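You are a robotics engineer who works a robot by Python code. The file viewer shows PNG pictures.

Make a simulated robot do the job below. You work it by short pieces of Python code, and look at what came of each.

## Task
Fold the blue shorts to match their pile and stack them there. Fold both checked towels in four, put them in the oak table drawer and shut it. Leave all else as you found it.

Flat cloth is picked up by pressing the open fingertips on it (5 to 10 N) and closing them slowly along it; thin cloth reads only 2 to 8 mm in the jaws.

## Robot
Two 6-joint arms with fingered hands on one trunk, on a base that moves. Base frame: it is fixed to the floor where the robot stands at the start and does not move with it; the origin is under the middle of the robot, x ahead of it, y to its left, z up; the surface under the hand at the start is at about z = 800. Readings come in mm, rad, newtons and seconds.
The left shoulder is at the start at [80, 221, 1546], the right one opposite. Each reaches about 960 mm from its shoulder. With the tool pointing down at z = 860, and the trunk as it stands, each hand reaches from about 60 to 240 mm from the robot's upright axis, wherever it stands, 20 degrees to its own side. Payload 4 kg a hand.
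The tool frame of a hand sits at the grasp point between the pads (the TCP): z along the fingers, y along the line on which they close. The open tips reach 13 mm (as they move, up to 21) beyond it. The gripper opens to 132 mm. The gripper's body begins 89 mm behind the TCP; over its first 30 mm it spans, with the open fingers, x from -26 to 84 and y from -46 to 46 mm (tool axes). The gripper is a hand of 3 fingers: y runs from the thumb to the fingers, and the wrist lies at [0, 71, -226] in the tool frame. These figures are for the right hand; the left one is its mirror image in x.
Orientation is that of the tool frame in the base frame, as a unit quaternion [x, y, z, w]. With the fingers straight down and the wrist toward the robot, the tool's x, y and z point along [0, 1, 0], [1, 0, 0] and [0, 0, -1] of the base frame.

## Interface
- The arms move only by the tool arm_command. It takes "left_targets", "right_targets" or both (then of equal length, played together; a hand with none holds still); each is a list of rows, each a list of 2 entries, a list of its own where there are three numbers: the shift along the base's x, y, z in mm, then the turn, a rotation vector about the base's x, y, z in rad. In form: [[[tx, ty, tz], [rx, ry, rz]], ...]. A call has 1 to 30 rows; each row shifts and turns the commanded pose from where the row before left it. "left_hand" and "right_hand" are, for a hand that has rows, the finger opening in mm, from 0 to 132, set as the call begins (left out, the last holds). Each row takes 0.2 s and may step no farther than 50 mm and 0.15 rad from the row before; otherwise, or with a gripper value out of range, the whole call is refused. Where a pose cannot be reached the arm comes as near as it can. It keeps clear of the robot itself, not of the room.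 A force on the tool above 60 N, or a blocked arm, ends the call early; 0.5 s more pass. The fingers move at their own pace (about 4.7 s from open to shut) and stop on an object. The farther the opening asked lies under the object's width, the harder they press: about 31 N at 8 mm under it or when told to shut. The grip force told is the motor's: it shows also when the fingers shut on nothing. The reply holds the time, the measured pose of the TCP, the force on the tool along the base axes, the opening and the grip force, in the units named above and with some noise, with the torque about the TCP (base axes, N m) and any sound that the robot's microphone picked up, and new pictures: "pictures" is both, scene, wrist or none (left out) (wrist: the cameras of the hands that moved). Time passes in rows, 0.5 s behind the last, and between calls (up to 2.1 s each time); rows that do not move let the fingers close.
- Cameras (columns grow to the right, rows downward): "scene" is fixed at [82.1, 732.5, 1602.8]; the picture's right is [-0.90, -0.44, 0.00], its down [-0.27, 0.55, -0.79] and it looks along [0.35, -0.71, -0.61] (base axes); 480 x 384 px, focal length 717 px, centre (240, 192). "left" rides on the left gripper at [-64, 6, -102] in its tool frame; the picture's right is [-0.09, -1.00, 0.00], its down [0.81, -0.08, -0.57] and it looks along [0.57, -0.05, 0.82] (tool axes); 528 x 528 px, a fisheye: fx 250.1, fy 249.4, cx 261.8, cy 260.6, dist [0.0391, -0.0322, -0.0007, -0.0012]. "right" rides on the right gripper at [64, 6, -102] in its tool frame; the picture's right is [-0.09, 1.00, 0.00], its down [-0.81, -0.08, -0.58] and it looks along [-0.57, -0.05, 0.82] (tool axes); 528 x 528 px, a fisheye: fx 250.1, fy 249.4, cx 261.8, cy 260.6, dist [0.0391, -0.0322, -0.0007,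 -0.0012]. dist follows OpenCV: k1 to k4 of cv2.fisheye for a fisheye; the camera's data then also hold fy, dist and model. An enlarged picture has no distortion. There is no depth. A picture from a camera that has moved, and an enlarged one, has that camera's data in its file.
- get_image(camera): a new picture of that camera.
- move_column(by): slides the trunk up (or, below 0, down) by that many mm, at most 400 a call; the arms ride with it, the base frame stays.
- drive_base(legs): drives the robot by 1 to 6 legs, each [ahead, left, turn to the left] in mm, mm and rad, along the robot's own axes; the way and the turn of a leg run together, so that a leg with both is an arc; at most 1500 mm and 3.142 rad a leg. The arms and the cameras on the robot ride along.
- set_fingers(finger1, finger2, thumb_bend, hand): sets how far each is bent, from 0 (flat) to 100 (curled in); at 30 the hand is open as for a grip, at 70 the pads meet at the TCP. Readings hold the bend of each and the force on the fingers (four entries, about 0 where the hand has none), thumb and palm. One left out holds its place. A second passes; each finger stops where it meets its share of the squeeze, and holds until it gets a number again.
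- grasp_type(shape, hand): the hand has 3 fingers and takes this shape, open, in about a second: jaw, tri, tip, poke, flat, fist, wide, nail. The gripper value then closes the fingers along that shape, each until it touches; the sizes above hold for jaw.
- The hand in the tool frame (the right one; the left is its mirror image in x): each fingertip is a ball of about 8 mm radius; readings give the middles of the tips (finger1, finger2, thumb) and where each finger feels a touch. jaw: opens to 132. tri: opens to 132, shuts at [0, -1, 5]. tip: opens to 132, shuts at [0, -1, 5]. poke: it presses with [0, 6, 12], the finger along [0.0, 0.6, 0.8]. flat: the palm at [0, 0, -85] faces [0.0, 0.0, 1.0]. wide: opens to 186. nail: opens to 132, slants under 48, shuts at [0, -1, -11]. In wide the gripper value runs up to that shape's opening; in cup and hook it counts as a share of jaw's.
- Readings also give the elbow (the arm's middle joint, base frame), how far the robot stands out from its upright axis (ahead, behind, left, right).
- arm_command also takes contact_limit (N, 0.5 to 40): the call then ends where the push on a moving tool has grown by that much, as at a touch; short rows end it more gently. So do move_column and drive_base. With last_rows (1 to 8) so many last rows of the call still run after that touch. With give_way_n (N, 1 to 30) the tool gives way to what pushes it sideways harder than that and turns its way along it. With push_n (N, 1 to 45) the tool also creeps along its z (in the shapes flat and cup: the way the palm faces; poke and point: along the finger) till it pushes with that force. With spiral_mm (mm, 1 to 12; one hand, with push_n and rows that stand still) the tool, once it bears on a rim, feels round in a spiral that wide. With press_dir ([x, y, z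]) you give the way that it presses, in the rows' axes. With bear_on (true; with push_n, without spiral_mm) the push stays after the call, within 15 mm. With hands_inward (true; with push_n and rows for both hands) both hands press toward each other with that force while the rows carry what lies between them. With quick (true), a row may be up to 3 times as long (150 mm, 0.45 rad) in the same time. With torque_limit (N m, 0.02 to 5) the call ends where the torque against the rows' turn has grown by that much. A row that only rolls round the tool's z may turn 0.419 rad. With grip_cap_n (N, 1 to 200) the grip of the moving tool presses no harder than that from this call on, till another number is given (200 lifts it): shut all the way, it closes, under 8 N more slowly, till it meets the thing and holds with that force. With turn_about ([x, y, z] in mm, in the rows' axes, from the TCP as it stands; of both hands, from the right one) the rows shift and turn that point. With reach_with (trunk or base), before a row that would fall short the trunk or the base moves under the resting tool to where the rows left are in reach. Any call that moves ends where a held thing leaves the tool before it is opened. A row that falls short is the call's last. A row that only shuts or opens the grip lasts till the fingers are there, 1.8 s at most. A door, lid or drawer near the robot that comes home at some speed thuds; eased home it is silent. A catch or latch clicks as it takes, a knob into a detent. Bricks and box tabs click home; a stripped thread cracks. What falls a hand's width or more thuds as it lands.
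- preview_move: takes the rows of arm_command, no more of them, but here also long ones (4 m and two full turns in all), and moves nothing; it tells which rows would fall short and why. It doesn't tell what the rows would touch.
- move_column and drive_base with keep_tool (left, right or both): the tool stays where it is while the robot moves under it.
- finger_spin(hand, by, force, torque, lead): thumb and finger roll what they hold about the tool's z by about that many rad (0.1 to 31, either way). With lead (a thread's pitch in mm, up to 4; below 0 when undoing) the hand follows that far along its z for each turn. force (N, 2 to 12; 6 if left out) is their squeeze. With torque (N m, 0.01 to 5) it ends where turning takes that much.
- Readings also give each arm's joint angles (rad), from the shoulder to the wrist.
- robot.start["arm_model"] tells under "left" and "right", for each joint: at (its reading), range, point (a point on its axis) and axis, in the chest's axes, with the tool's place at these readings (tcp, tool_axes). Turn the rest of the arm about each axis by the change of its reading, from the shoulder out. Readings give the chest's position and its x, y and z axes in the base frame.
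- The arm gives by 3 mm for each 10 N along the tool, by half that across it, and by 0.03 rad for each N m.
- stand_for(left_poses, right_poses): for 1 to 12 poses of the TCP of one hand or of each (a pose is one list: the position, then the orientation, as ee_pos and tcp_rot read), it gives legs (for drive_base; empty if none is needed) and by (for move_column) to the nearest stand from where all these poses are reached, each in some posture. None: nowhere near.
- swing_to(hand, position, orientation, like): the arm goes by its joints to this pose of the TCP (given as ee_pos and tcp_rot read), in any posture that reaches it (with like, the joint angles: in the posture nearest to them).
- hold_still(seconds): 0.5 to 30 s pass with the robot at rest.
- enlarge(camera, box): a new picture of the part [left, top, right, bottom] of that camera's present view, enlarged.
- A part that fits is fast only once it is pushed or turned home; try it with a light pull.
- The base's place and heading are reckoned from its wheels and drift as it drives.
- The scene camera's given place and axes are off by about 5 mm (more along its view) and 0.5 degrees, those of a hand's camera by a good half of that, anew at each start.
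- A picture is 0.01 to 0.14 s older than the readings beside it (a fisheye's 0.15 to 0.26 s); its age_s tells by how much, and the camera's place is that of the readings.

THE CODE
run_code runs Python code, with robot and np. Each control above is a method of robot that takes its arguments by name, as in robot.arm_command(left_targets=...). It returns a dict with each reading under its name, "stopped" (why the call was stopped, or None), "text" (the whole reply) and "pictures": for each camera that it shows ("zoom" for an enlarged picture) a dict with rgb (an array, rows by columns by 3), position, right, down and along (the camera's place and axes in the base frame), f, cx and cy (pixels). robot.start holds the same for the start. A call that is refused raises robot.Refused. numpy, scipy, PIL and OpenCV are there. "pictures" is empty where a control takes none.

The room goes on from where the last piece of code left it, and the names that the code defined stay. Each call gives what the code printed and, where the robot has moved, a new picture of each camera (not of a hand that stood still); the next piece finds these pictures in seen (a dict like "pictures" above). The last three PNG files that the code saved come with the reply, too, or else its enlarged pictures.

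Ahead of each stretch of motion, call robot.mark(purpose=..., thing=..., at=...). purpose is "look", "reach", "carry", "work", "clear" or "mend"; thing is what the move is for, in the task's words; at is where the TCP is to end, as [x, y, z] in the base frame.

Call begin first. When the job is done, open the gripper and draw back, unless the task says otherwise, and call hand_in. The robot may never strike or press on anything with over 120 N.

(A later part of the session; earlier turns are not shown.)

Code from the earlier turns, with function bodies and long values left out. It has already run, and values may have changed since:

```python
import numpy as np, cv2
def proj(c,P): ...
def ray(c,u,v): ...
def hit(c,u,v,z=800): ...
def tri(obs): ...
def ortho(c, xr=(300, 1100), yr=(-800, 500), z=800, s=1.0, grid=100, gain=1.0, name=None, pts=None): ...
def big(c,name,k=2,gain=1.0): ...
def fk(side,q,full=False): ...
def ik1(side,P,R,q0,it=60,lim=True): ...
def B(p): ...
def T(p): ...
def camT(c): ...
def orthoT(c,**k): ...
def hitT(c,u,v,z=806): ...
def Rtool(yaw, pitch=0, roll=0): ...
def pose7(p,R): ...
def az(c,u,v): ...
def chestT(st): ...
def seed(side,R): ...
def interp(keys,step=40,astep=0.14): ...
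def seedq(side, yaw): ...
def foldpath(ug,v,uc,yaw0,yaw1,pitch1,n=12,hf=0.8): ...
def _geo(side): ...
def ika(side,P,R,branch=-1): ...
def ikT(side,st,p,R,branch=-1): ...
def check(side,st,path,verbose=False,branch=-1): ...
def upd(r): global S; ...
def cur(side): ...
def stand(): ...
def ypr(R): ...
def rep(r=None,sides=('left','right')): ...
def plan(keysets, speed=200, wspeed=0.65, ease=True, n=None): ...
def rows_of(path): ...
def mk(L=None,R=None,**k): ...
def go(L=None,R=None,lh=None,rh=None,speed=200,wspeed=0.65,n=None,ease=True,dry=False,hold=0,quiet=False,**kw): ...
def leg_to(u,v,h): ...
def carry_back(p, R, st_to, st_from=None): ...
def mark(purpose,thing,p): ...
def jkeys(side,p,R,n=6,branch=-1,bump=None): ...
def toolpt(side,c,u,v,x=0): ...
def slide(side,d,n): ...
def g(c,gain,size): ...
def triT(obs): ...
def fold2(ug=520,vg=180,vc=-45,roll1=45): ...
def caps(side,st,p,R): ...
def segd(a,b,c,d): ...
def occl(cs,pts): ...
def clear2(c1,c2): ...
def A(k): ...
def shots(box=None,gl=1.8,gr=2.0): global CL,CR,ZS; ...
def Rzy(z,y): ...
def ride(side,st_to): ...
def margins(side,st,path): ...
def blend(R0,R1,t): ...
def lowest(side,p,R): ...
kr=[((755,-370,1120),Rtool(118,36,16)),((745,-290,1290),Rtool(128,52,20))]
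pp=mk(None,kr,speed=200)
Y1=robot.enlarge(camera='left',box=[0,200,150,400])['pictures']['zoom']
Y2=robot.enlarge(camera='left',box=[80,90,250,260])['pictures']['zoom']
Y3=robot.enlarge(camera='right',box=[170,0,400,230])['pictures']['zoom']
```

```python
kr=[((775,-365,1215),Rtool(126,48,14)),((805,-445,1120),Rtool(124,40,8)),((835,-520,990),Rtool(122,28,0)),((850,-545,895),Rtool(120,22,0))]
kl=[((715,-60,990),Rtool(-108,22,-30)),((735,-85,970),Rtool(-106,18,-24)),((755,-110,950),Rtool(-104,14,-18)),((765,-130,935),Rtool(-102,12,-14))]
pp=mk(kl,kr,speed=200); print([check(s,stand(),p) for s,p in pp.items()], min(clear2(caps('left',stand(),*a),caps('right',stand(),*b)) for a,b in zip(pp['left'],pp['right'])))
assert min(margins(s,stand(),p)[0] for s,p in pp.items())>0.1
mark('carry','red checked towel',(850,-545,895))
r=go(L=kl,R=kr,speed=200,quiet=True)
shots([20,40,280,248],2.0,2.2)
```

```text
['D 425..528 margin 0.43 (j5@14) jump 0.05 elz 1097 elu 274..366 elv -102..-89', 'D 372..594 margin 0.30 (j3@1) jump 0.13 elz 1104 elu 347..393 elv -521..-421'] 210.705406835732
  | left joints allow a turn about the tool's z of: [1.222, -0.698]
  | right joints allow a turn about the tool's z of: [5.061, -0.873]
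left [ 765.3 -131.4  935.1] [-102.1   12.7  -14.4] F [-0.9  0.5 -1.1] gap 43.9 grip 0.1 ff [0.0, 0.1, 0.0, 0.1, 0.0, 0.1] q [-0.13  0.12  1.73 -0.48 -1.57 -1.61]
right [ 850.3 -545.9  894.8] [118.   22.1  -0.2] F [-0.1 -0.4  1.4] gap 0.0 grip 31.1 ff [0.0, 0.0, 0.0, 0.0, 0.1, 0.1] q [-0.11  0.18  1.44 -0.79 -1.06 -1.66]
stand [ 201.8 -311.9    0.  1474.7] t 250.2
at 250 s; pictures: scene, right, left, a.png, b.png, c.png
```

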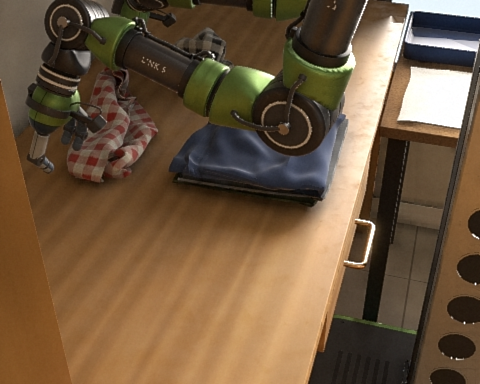

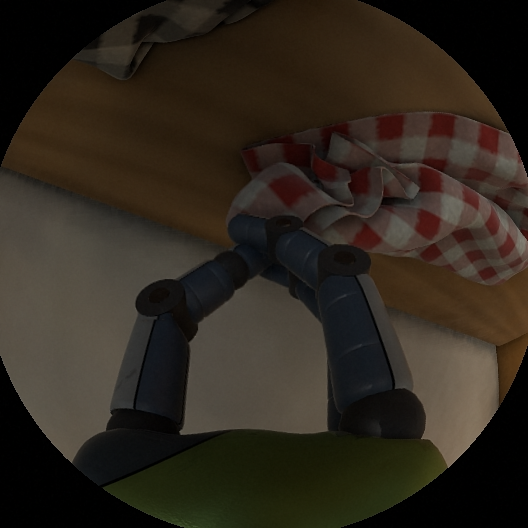

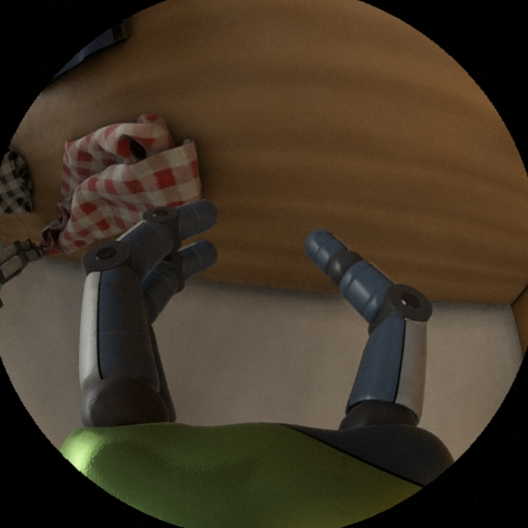

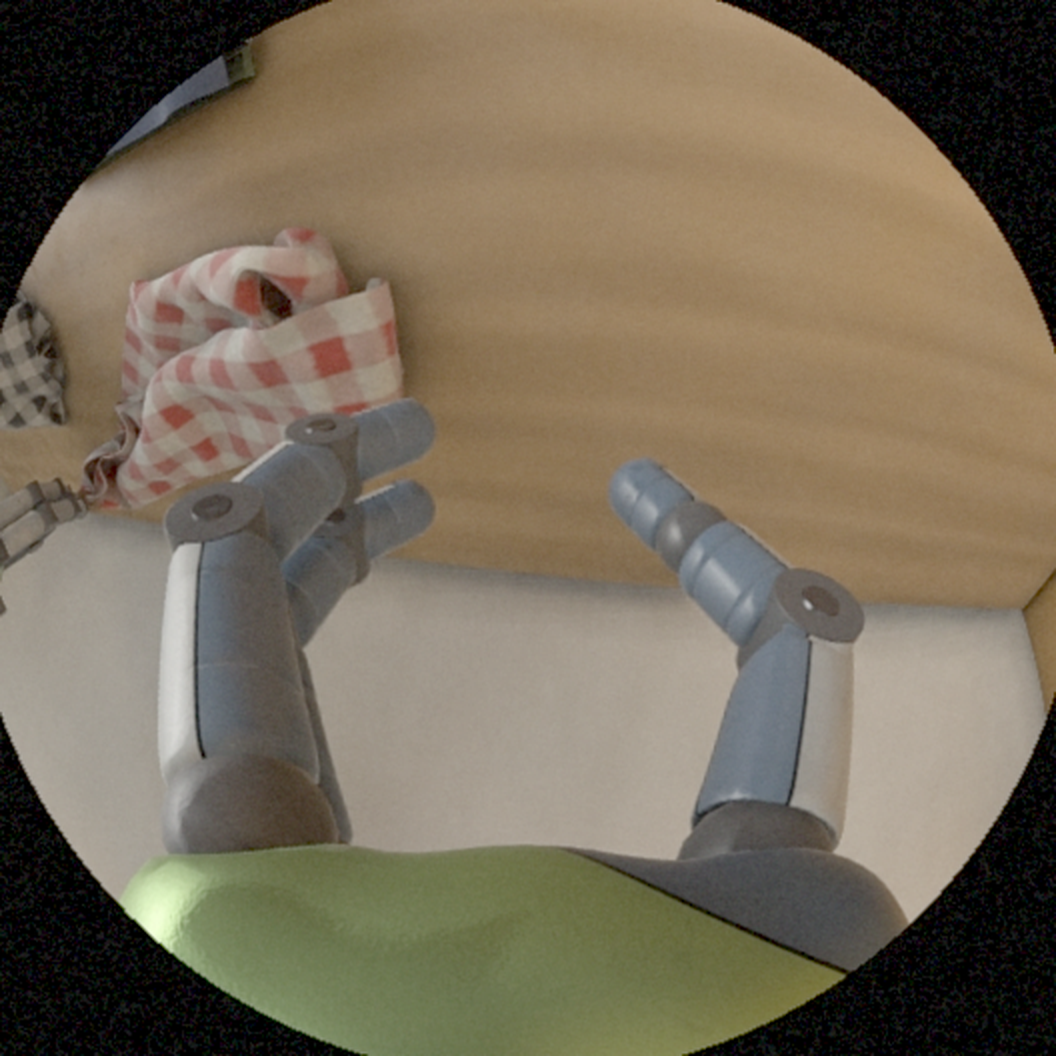

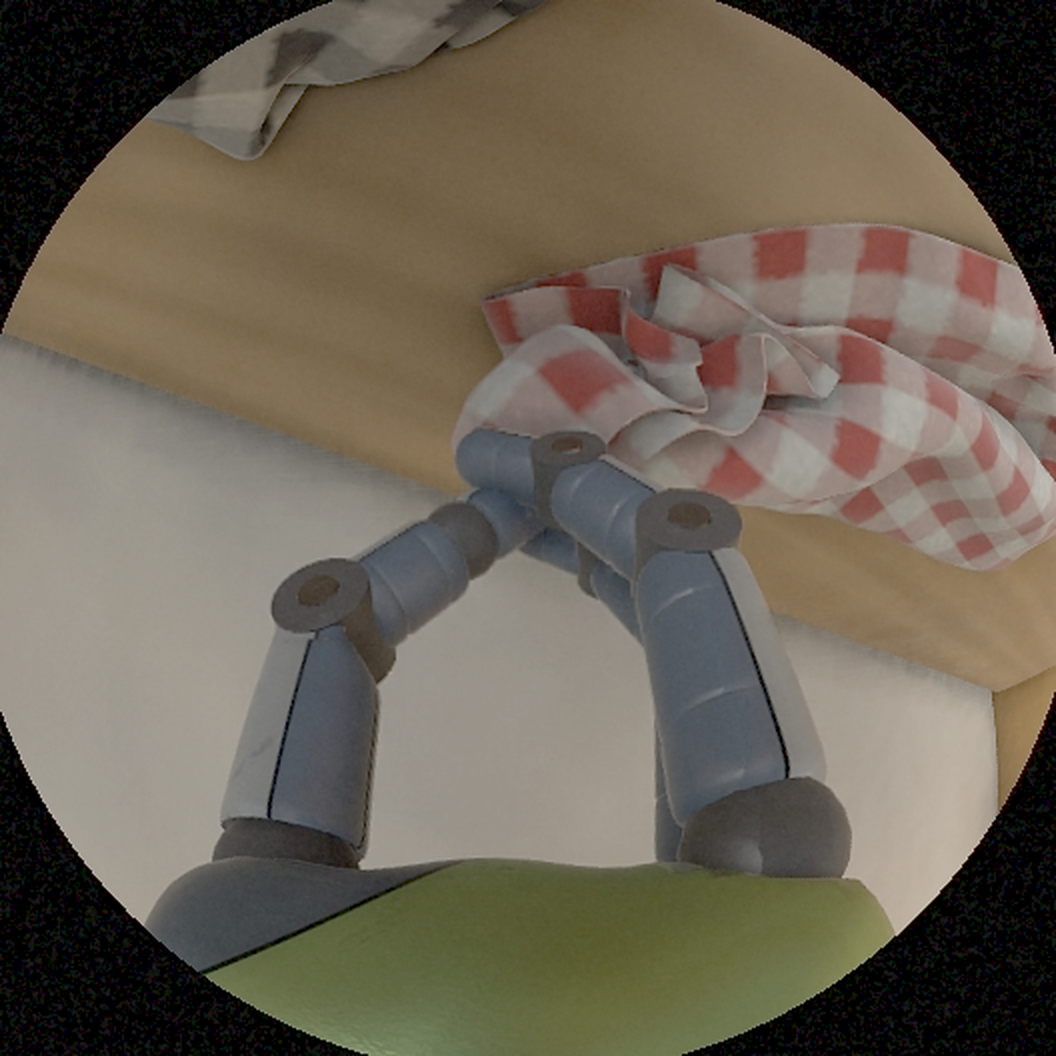

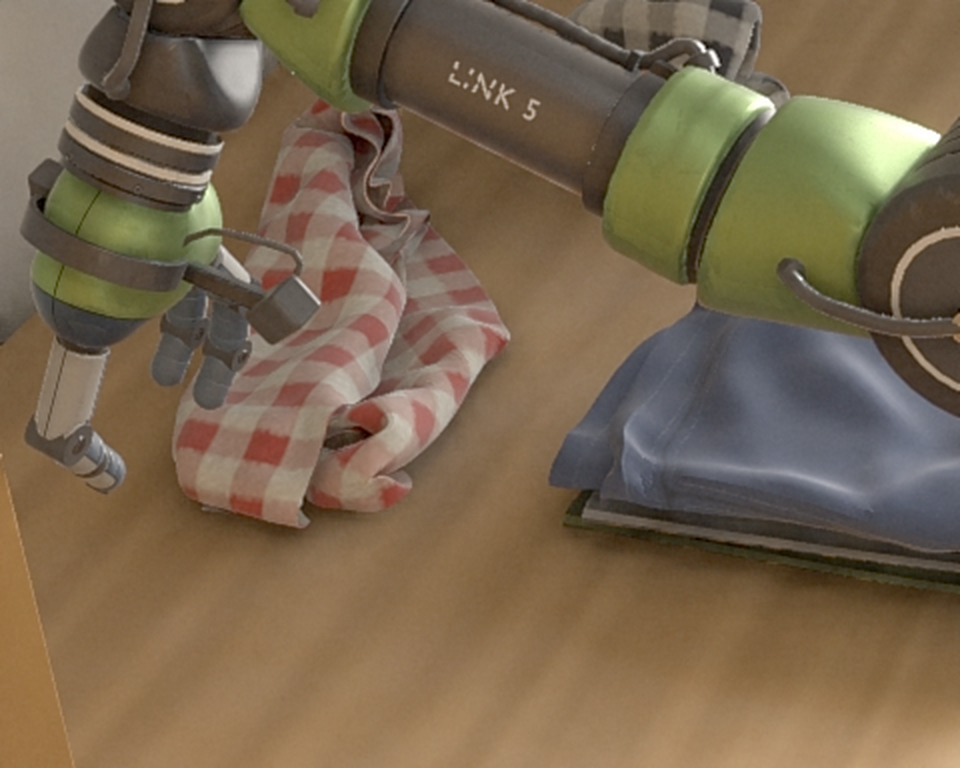

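```python
Y1=robot.enlarge(camera='scene',box=[58,135,148,207])['pictures']['zoom']; big(Y1,'a.png',2,1.9)
Y2=robot.enlarge(camera='left',box=[110,100,220,210])['pictures']['zoom']; big(Y2,'b.png',2,2.2)
Y3=robot.enlarge(camera='right',box=[225,90,445,290])['pictures']['zoom']; big(Y3,'c.png',2,2.4)
```

```text
at 250 s; pictures: a.png, b.png, c.png
```

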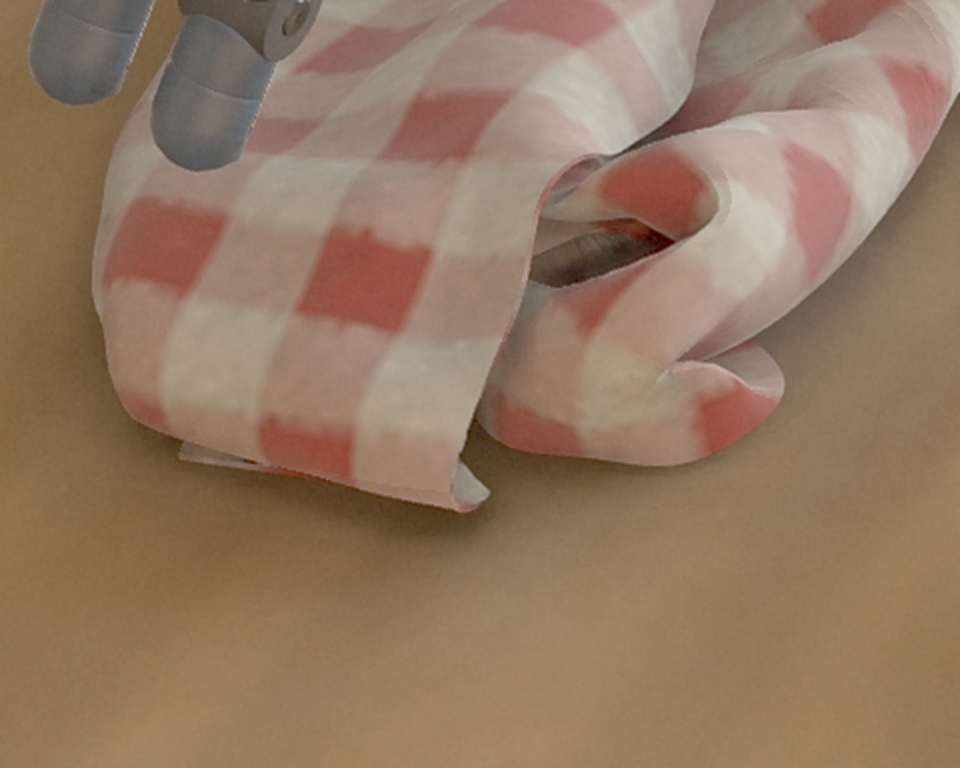

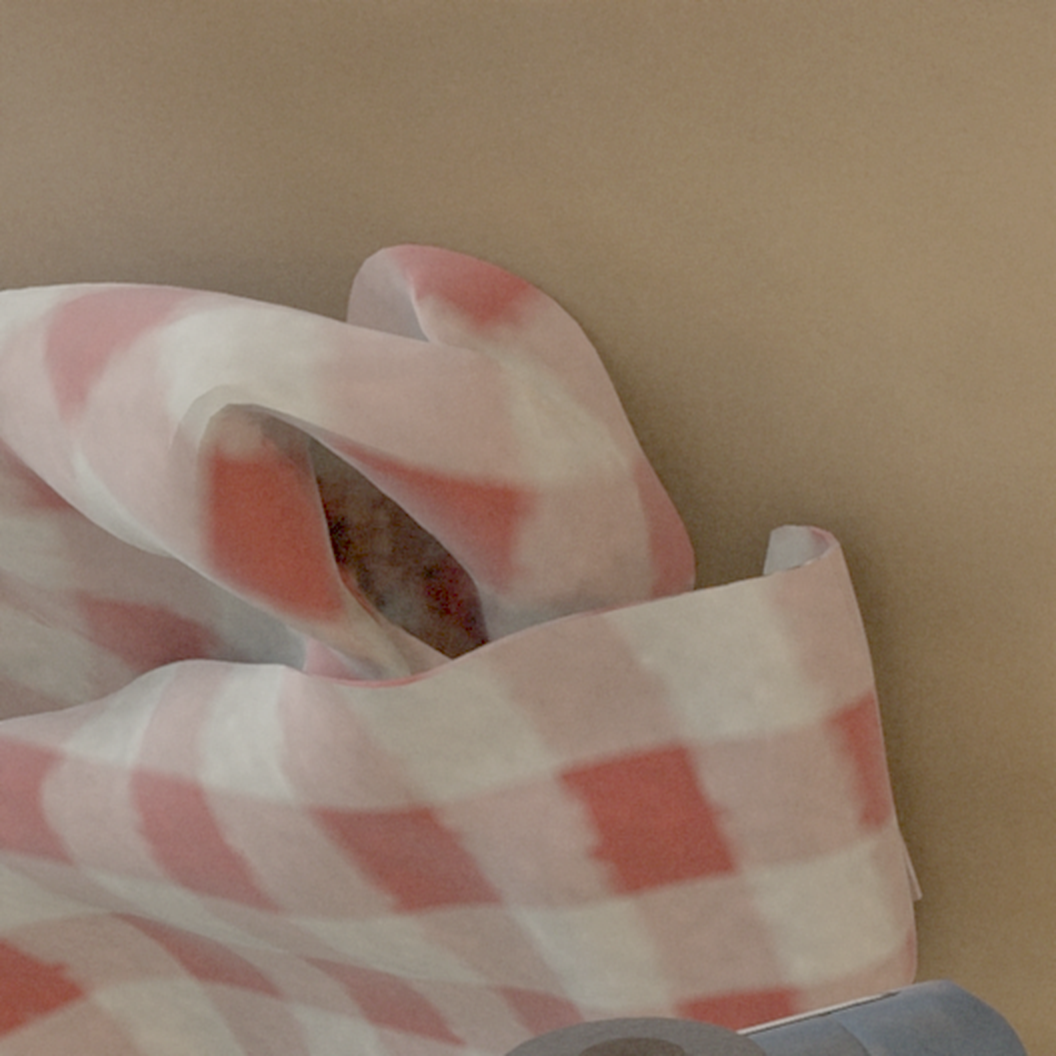

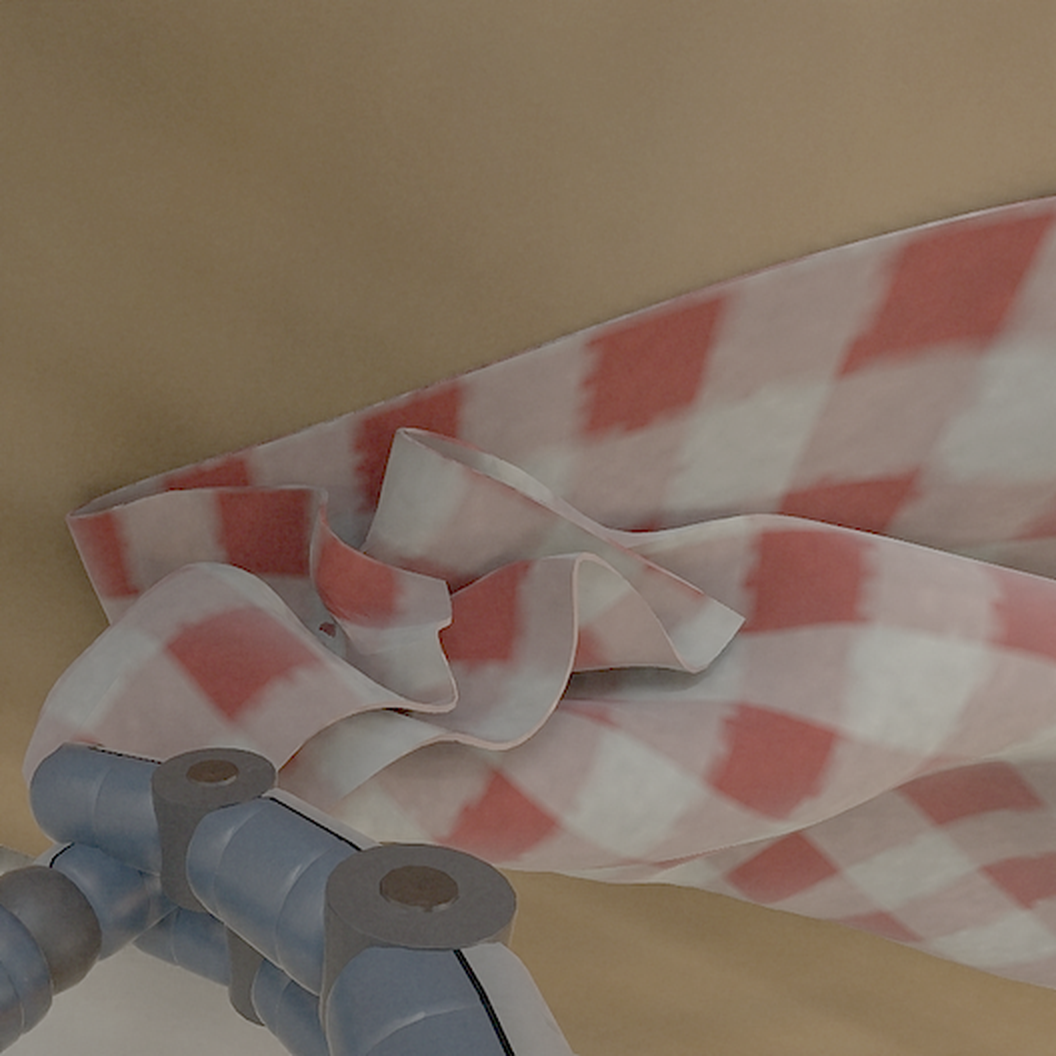

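```python
Y4=robot.enlarge(camera='scene',box=[95,55,165,125])['pictures']['zoom']; big(Y4,'a.png',2,2.0)
Y5=robot.enlarge(camera='left',box=[20,170,110,265])['pictures']['zoom']; big(Y5,'b.png',2,2.4)
def epi(src,px,dst,zs=(805,820,835,850,865,880)):
    out=[]
    for z in zs:
        p=hit(src,px[0]/2,px[1]/2,z); out.append((z,tuple(np.round(T(p)[:2]).astype(int)),tuple(np.round(np.ravel(proj(dst,p))[:2]*2).astype(int))))
    for o in out: print('   z',o[0],'uv',[int(x) for x in o[1]],'px',[int(x) for x in o[2]])
for nm,px in (('c1',(745,622)),('c2',(447,582)),('loop',(402,430))):
    print(nm); epi(Y3,px,Y4,(820,835,850,865)); epi(Y3,px,Y5,(820,835,850,865))
```

```text
c1
Traceback (most recent call last):
  File "code127", line 9, in <module>
    print(nm); epi(Y3,px,Y4,(820,835,850,865)); epi(Y3,px,Y5,(820,835,850,865))
               ~~~^^^^^^^^^^^^^^^^^^^^^^^^^^^^
  File "code127", line 6, in epi
    p=hit(src,px[0]/2,px[1]/2,z); out.append((z,tuple(np.round(T(p)[:2]).astype(int)),tuple(np.round(np.ravel(proj(dst,p))[:2]*2).astype(int))))
                                                                                                     ~~~~~~~~^^^^^^^^^^^^^
ValueError: setting an array element with a sequence. The requested array has an inhomogeneous shape after 1 dimensions. The detected shape was (2,) + inhomogeneous part.
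at 250 s; pictures: a.png, b.png
```

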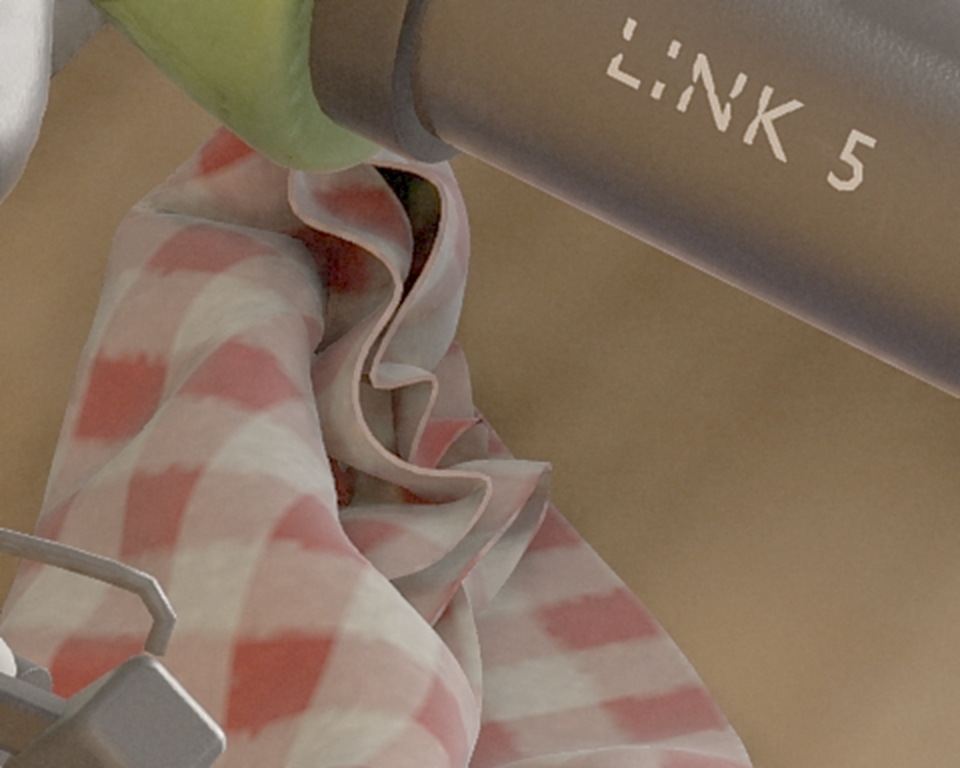

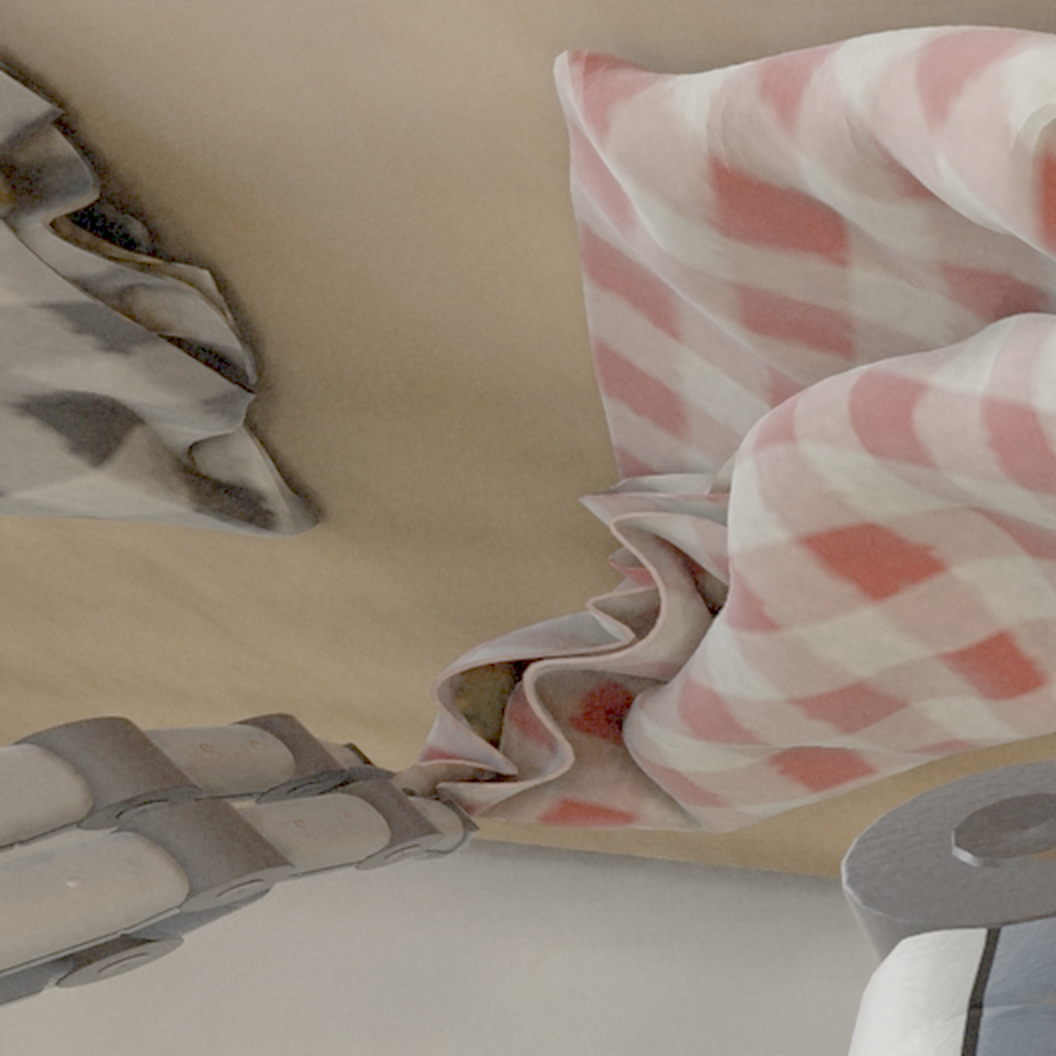

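```python
RLa=Rzy((.35,-.80,-.48),(0,-.5,.85))
kr=[((820,-490,1030),Rtool(122,32,5)),((760,-390,1210),Rtool(128,48,14))]
kl=[((735,-105,985),blend(cur('left')[1],RLa,.5)),((700,-120,1040),RLa)]
pp=mk(kl,kr,speed=200); print([check(s,stand(),p) for s,p in pp.items()], min(clear2(caps('left',stand(),*a),caps('right',stand(),*b)) for a,b in zip(pp['left'],pp['right'])))
assert min(margins(s,stand(),p)[0] for s,p in pp.items())>0.1
mark('mend','red checked towel',(760,-390,1210))
r=go(L=kl,R=kr,speed=200,quiet=True,hold=3)
shots([20,0,280,208],2.0,2.2)
```

```text
['D 447..527 margin 0.19 (j5@11) jump 0.11 elz 1099 elu 312..365 elv -102..-79', 'D 356..595 margin 0.24 (j3@11) jump 0.13 elz 1102 elu 338..391 elv -521..-495'] 244.66396210446163
  | left joints allow a turn about the tool's z of: [1.396, -0.175]
  | right joints allow a turn about the tool's z of: [0.698, -1.222]
left [ 700.1 -118.8 1039.9] [-89.   35.8 -58.9] F [-1.7 -1.  -0.1] gap 43.9 grip 0.0 ff [0.1, 0.0, 0.1, 0.1, 0.0, 0.0] q [ 0.33 -0.01  2.03  0.38 -1.83 -1.49]
right [ 760.2 -388.1 1209.8] [115.3  49.   13.9] F [-1.5 -1.3  0.5] gap 0.0 grip 30.7 ff [0.0, 0.1, 0.1, 0.0, 0.1, 0.0] q [-0.55  0.09  2.33 -0.95 -1.5  -1.68]
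stand [ 201.8 -311.9    0.  1474.7] t 253.3
at 254 s; pictures: scene, right, left, a.png, b.png, c.png
```

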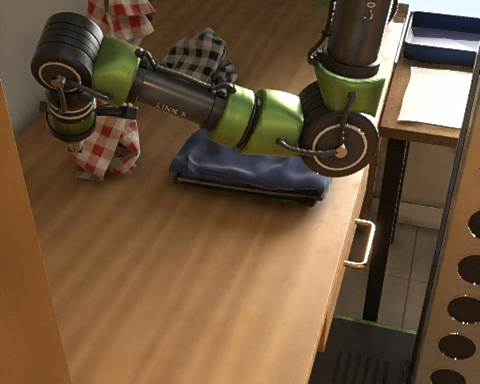

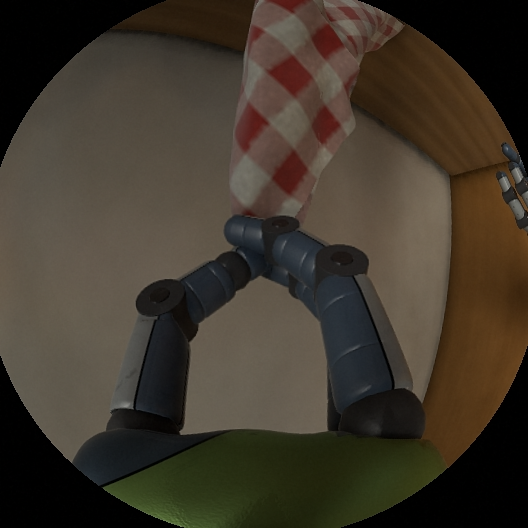

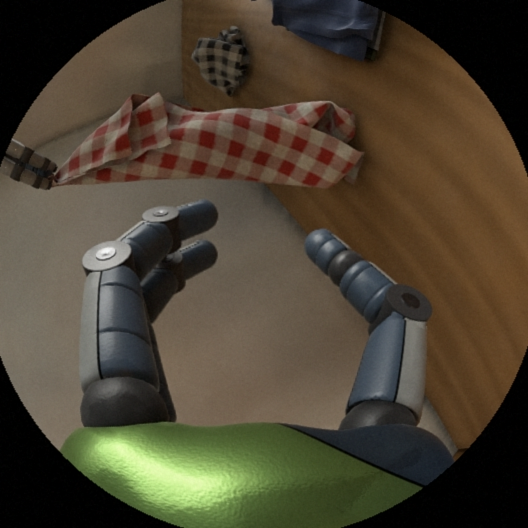

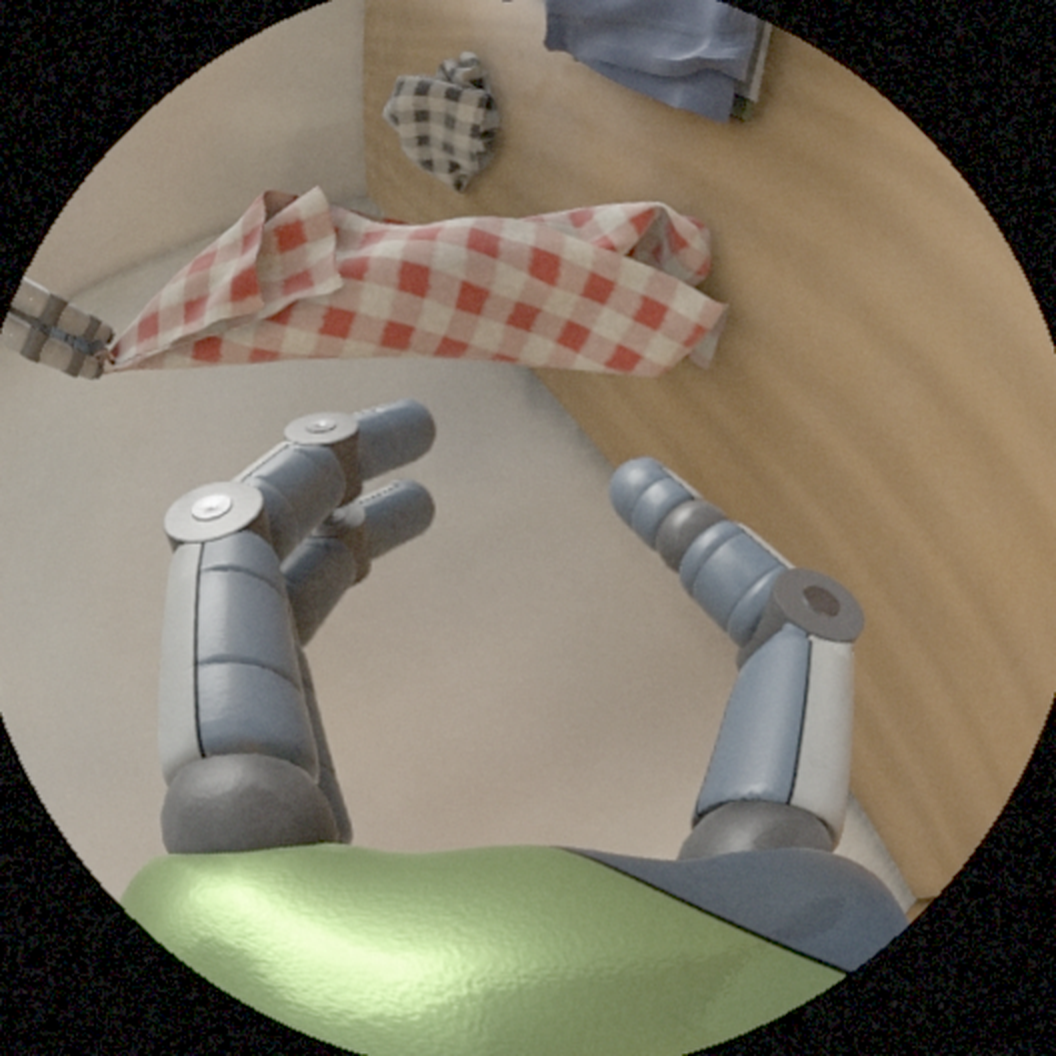

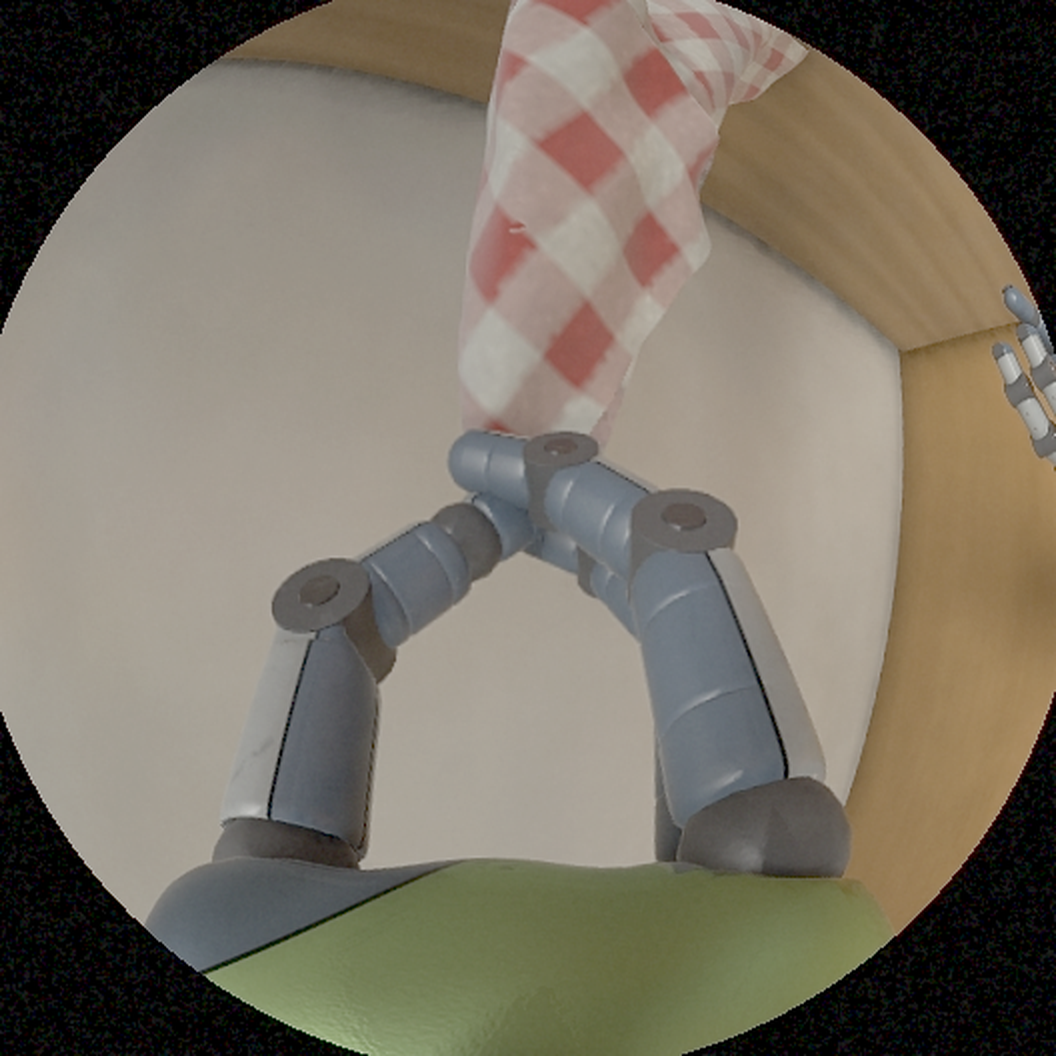

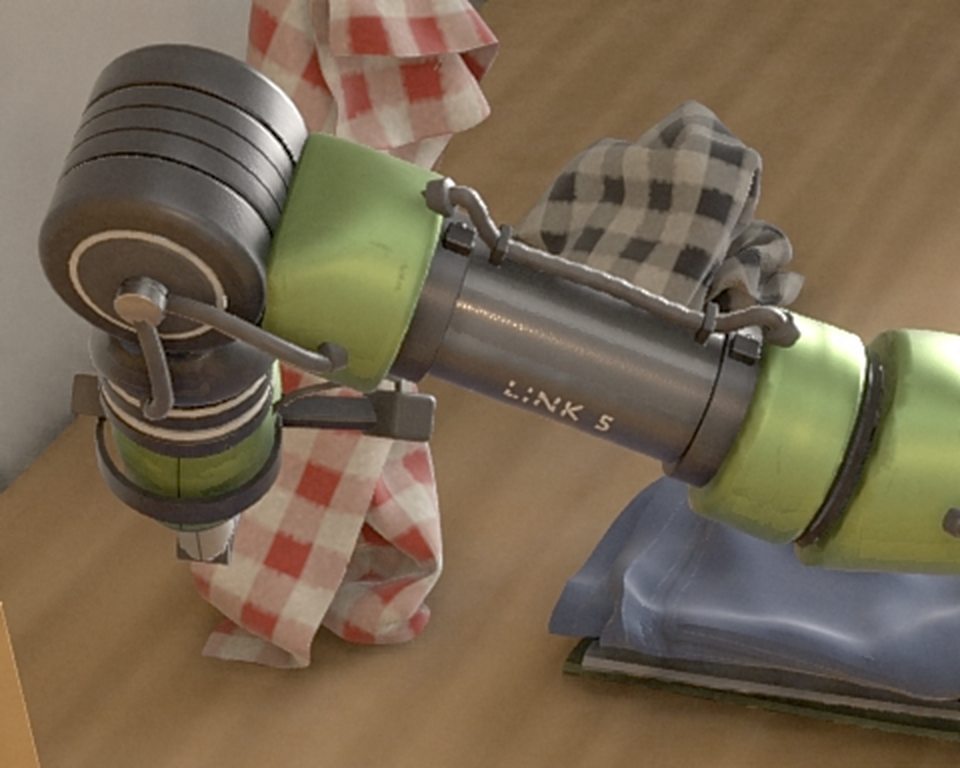

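```python
Y1=robot.enlarge(camera='left',box=[95,75,205,185])['pictures']['zoom']; big(Y1,'a.png',2,2.0)
Y2=robot.enlarge(camera='scene',box=[80,0,165,68])['pictures']['zoom']; big(Y2,'b.png',2,1.8)
Y3=robot.enlarge(camera='left',box=[290,85,385,195])['pictures']['zoom']; big(Y3,'c.png',2,2.0)
print(proj(Y1,B((750,-340,1030))))
print('c1',triT([(ZS,335/2,135/2),(CL,343/2,282/2)]),'c2',triT([(ZS,331/2,52/2),(CL,262/2,308/2)]),'loop1',triT([(ZS,490/2,112/2),(CL,318/2,187/2)]),'loop2',triT([(ZS,498/2,43/2),(CL,266/2,192/2)]))
print('b1',triT([(ZS,203/2,655/2),(CL,709/2,368/2)]),'b fold',triT([(ZS,308/2,666/2),(CL,727/2,305/2)]))
```

```text
(array([417.76639884, 376.32278631]), np.True_)
c1 (array([ 781. , -390.6, 1026.5]), array([1.2, 1.2])) c2 (array([ 762.5, -356.8, 1086.6]), array([0.9, 0.9])) loop1 (array([ 715.8, -430.9, 1029.7]), array([0.3, 0.3])) loop2 (array([ 709.8, -432.8, 1066.5]), array([0.7, 0.7]))
b1 (array([ 803.8, -227.8,  814.3]), array([0.7, 0.7])) b fold (array([ 749.9, -232.6,  816.5]), array([1.1, 1.1]))
at 254 s; pictures: a.png, b.png, c.png
```

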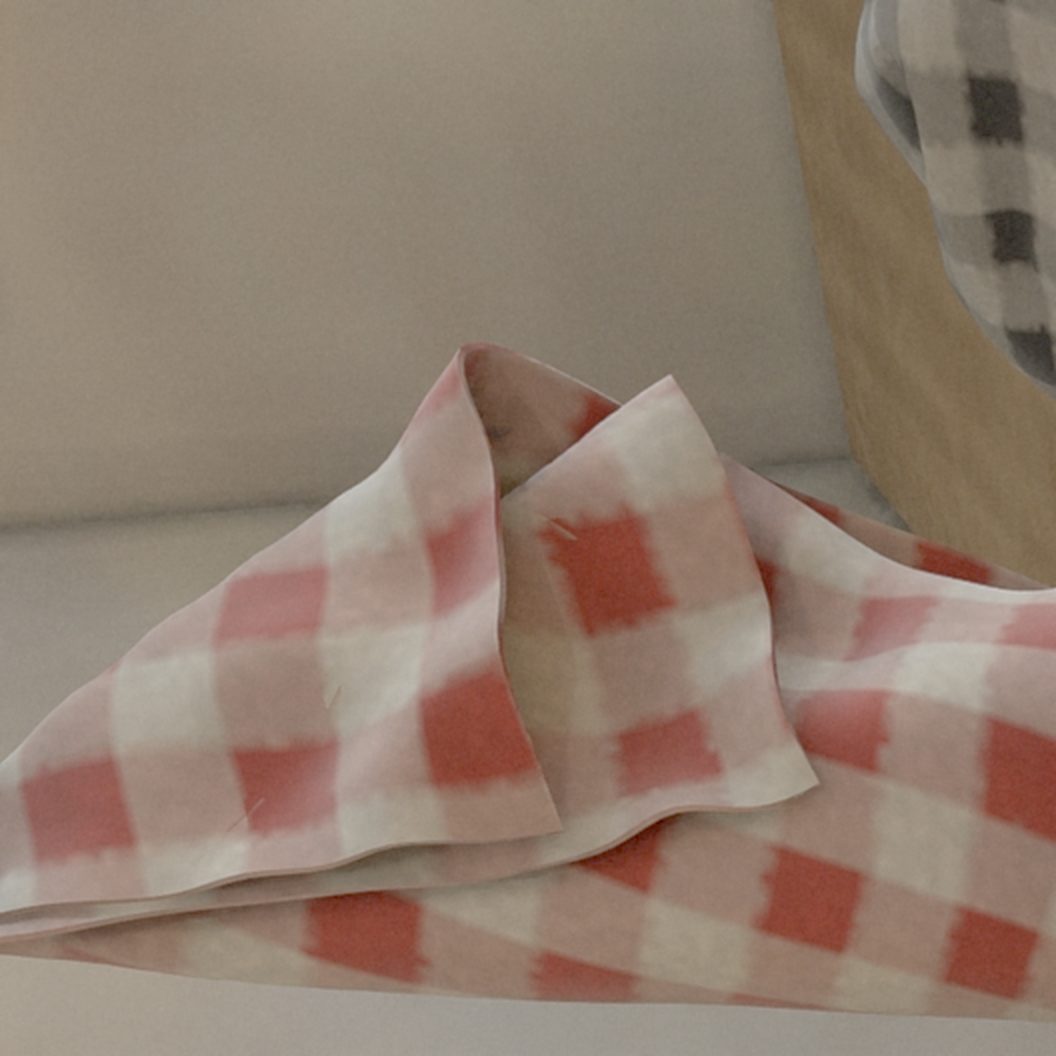

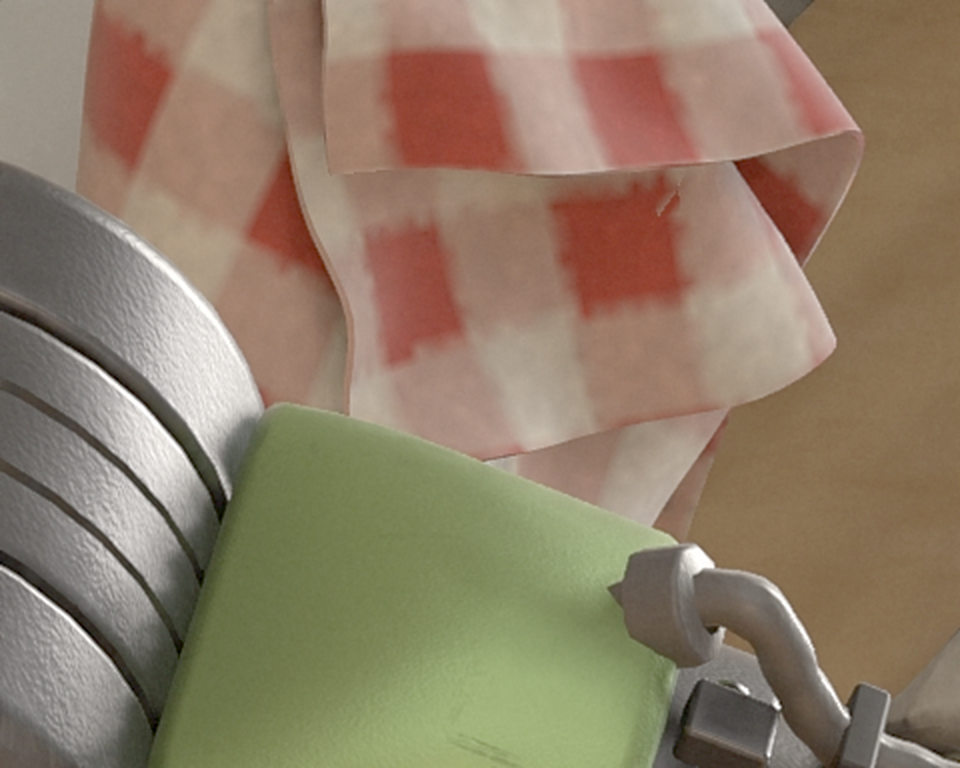

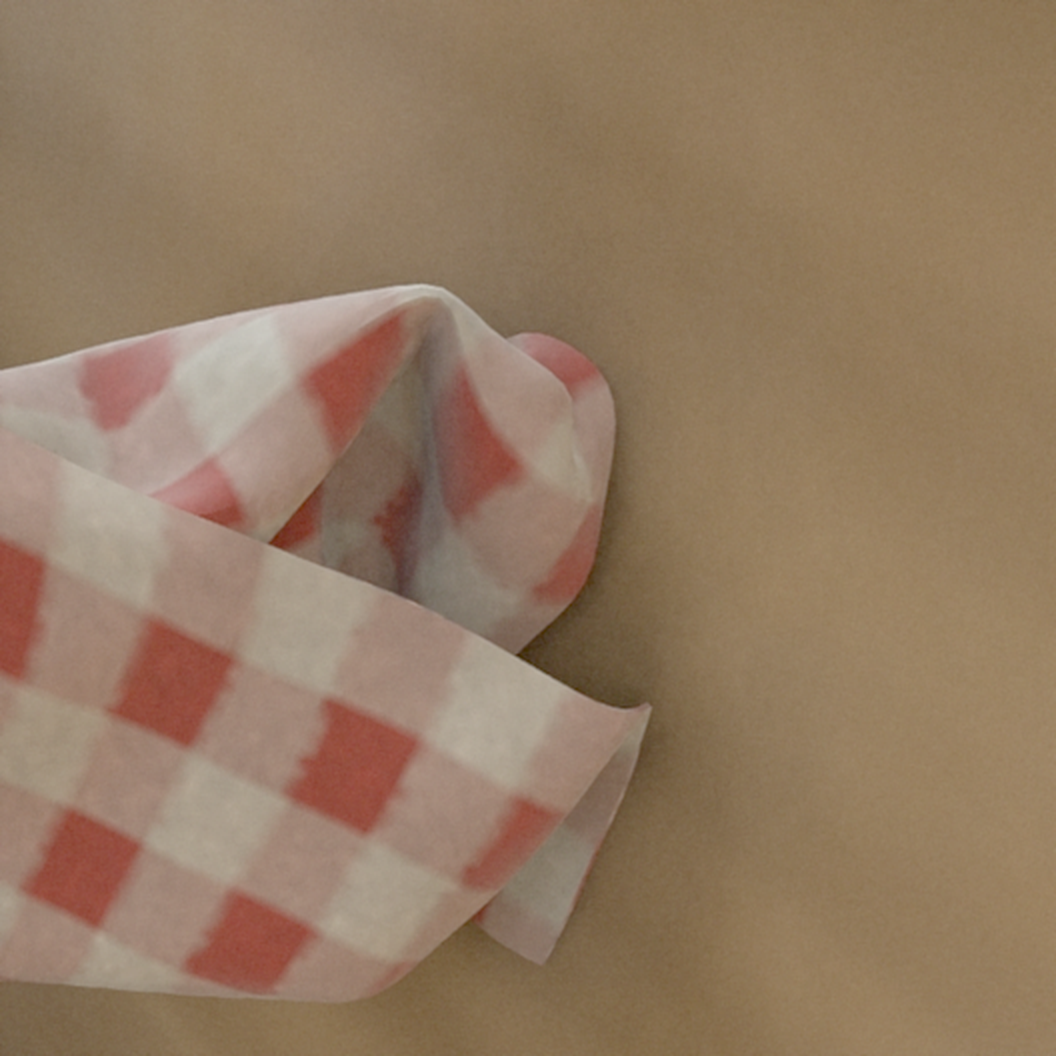

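```python
print('c2 fine',triT([(Y1,562/2,832/2),(Y2,331/2,173/2)]),'c2 red/pink bottom',triT([(Y1,537/2,775/2),(Y2,392/2,165/2)]),'red cell up',triT([(Y1,437/2,788/2),(Y2,388/2,52/2)]))
print('c1 edge',triT([(Y1,665/2,815/2),(Y2,328/2,275/2)]),'c1 red',triT([(Y1,640/2,795/2),(Y2,367/2,232/2)]))
print('body red',triT([(Y1,655/2,890/2),(Y2,247/2,238/2)]),triT([(Y1,420/2,982/2),(Y2,135/2,165/2)]))
st=stand()
for z,y in [((.0,-.87,-.5),(-1,.1,0)),((-.15,-.87,-.45),(-1,.2,0)),((.1,-.9,-.4),(-1,0,0)),((-.25,-.9,-.3),(-1,.3,0)),((.2,-.9,-.3),(-1,0,0))]:
    R=Rzy(z,y); print(z,check('left',st,A([((755,-368,1097),R)])),round(clear2(caps('left',st,(755,-368,1097),R),caps('right',st,*cur('right')))))
```

```text
c2 fine (array([ 761.9, -352.8, 1085.8]), array([1.5, 1.5])) c2 red/pink bottom (array([ 753.5, -358.2, 1086.1]), array([0.9, 0.9])) red cell up (array([ 752.9, -359.1, 1104.1]), array([1.3, 1.3]))
c1 edge (array([ 767.3, -360.4, 1065.1]), array([0.5, 0.5])) c1 red (array([ 766.1, -370.2, 1068.1]), array([1.6, 1.6]))
body red (array([ 777.9, -353.2, 1072.8]), array([1.5, 1.5])) (array([ 755. , -290.8, 1115. ]), array([3.8, 3.8]))
(0.0, -0.87, -0.5) D 491..491 margin 0.34 (j6@0) jump 0.00 elz 1106 elu 361..361 elv -107..-107 38
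(-0.15, -0.87, -0.45) D 522..522 margin 0.20 (j6@0) jump 0.00 elz 1114 elu 389..389 elv -108..-108 41
(0.1, -0.9, -0.4) D 484..484 margin 0.43 (j6@0) jump 0.00 elz 1101 elu 334..334 elv -103..-103 42
(-0.25, -0.9, -0.3) D 559..559 margin 0.06 (j6@0) jump 0.00 elz 1119 elu 405..405 elv -105..-105 46
(0.2, -0.9, -0.3) D 482..482 margin 0.47 (j6@0) jump 0.00 elz 1099 elu 309..309 elv -98..-98 44
at 254 s; pictures: none, as the robot has not moved
```

```python
RLa=Rzy((.2,-.80,-.56),(0,-.57,.82))
kr=[((768,-345,1300),Rtool(134,52,14)),((770,-305,1375),Rtool(140,56,14))]
kl=[((730,-110,985),blend(cur('left')[1],RLa,.5)),((765,-110,945),RLa)]
pp=mk(kl,kr,speed=160); print([check(s,stand(),p) for s,p in pp.items()], min(clear2(caps('left',stand(),*a),caps('right',stand(),*b)) for a,b in zip(pp['left'],pp['right'])))
assert min(margins(s,stand(),p)[0] for s,p in pp.items())>0.1
mark('reach','red checked towel',(790,-225,915))
r=go(L=kl,R=kr,speed=160,quiet=True,hold=4,lh=36)
shots([20,0,280,208],2.0,2.2)
```

```text
['D 447..571 margin 0.18 (j5@0) jump 0.09 elz 1099 elu 313..388 elv -80..-62', 'D 355..371 margin 0.24 (j3@2) jump 0.07 elz 1105 elu 345..433 elv -494..-391'] 200.67001181373416
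  | left joints allow a turn about the tool's z of: [1.222, -0.698]
  | right joints allow a turn about the tool's z of: [0.698, -1.047]
left [ 764.  -109.9  945.3] [-89.9  19.2 -55. ] F [-1.9 -1.5  0. ] gap 36.4 grip 0.2 ff [0.0, 0.0, 0.0, 0.0, 0.1, 0.0] q [ 0.27  0.19  1.54  0.28 -1.65 -1.66]
right [ 770.3 -305.5 1375.5] [119.   56.6  14.2] F [-1.  -1.   0.3] gap 0.0 grip 31.3 ff [0.0, 0.1, 0.1, 0.1, 0.0, 0.1] q [-0.75  0.49  2.29 -1.14 -1.55 -2.02]
stand [ 201.8 -311.9    0.  1474.7] t 257.3
at 258 s; pictures: scene, right, left, a.png, b.png, c.png
```

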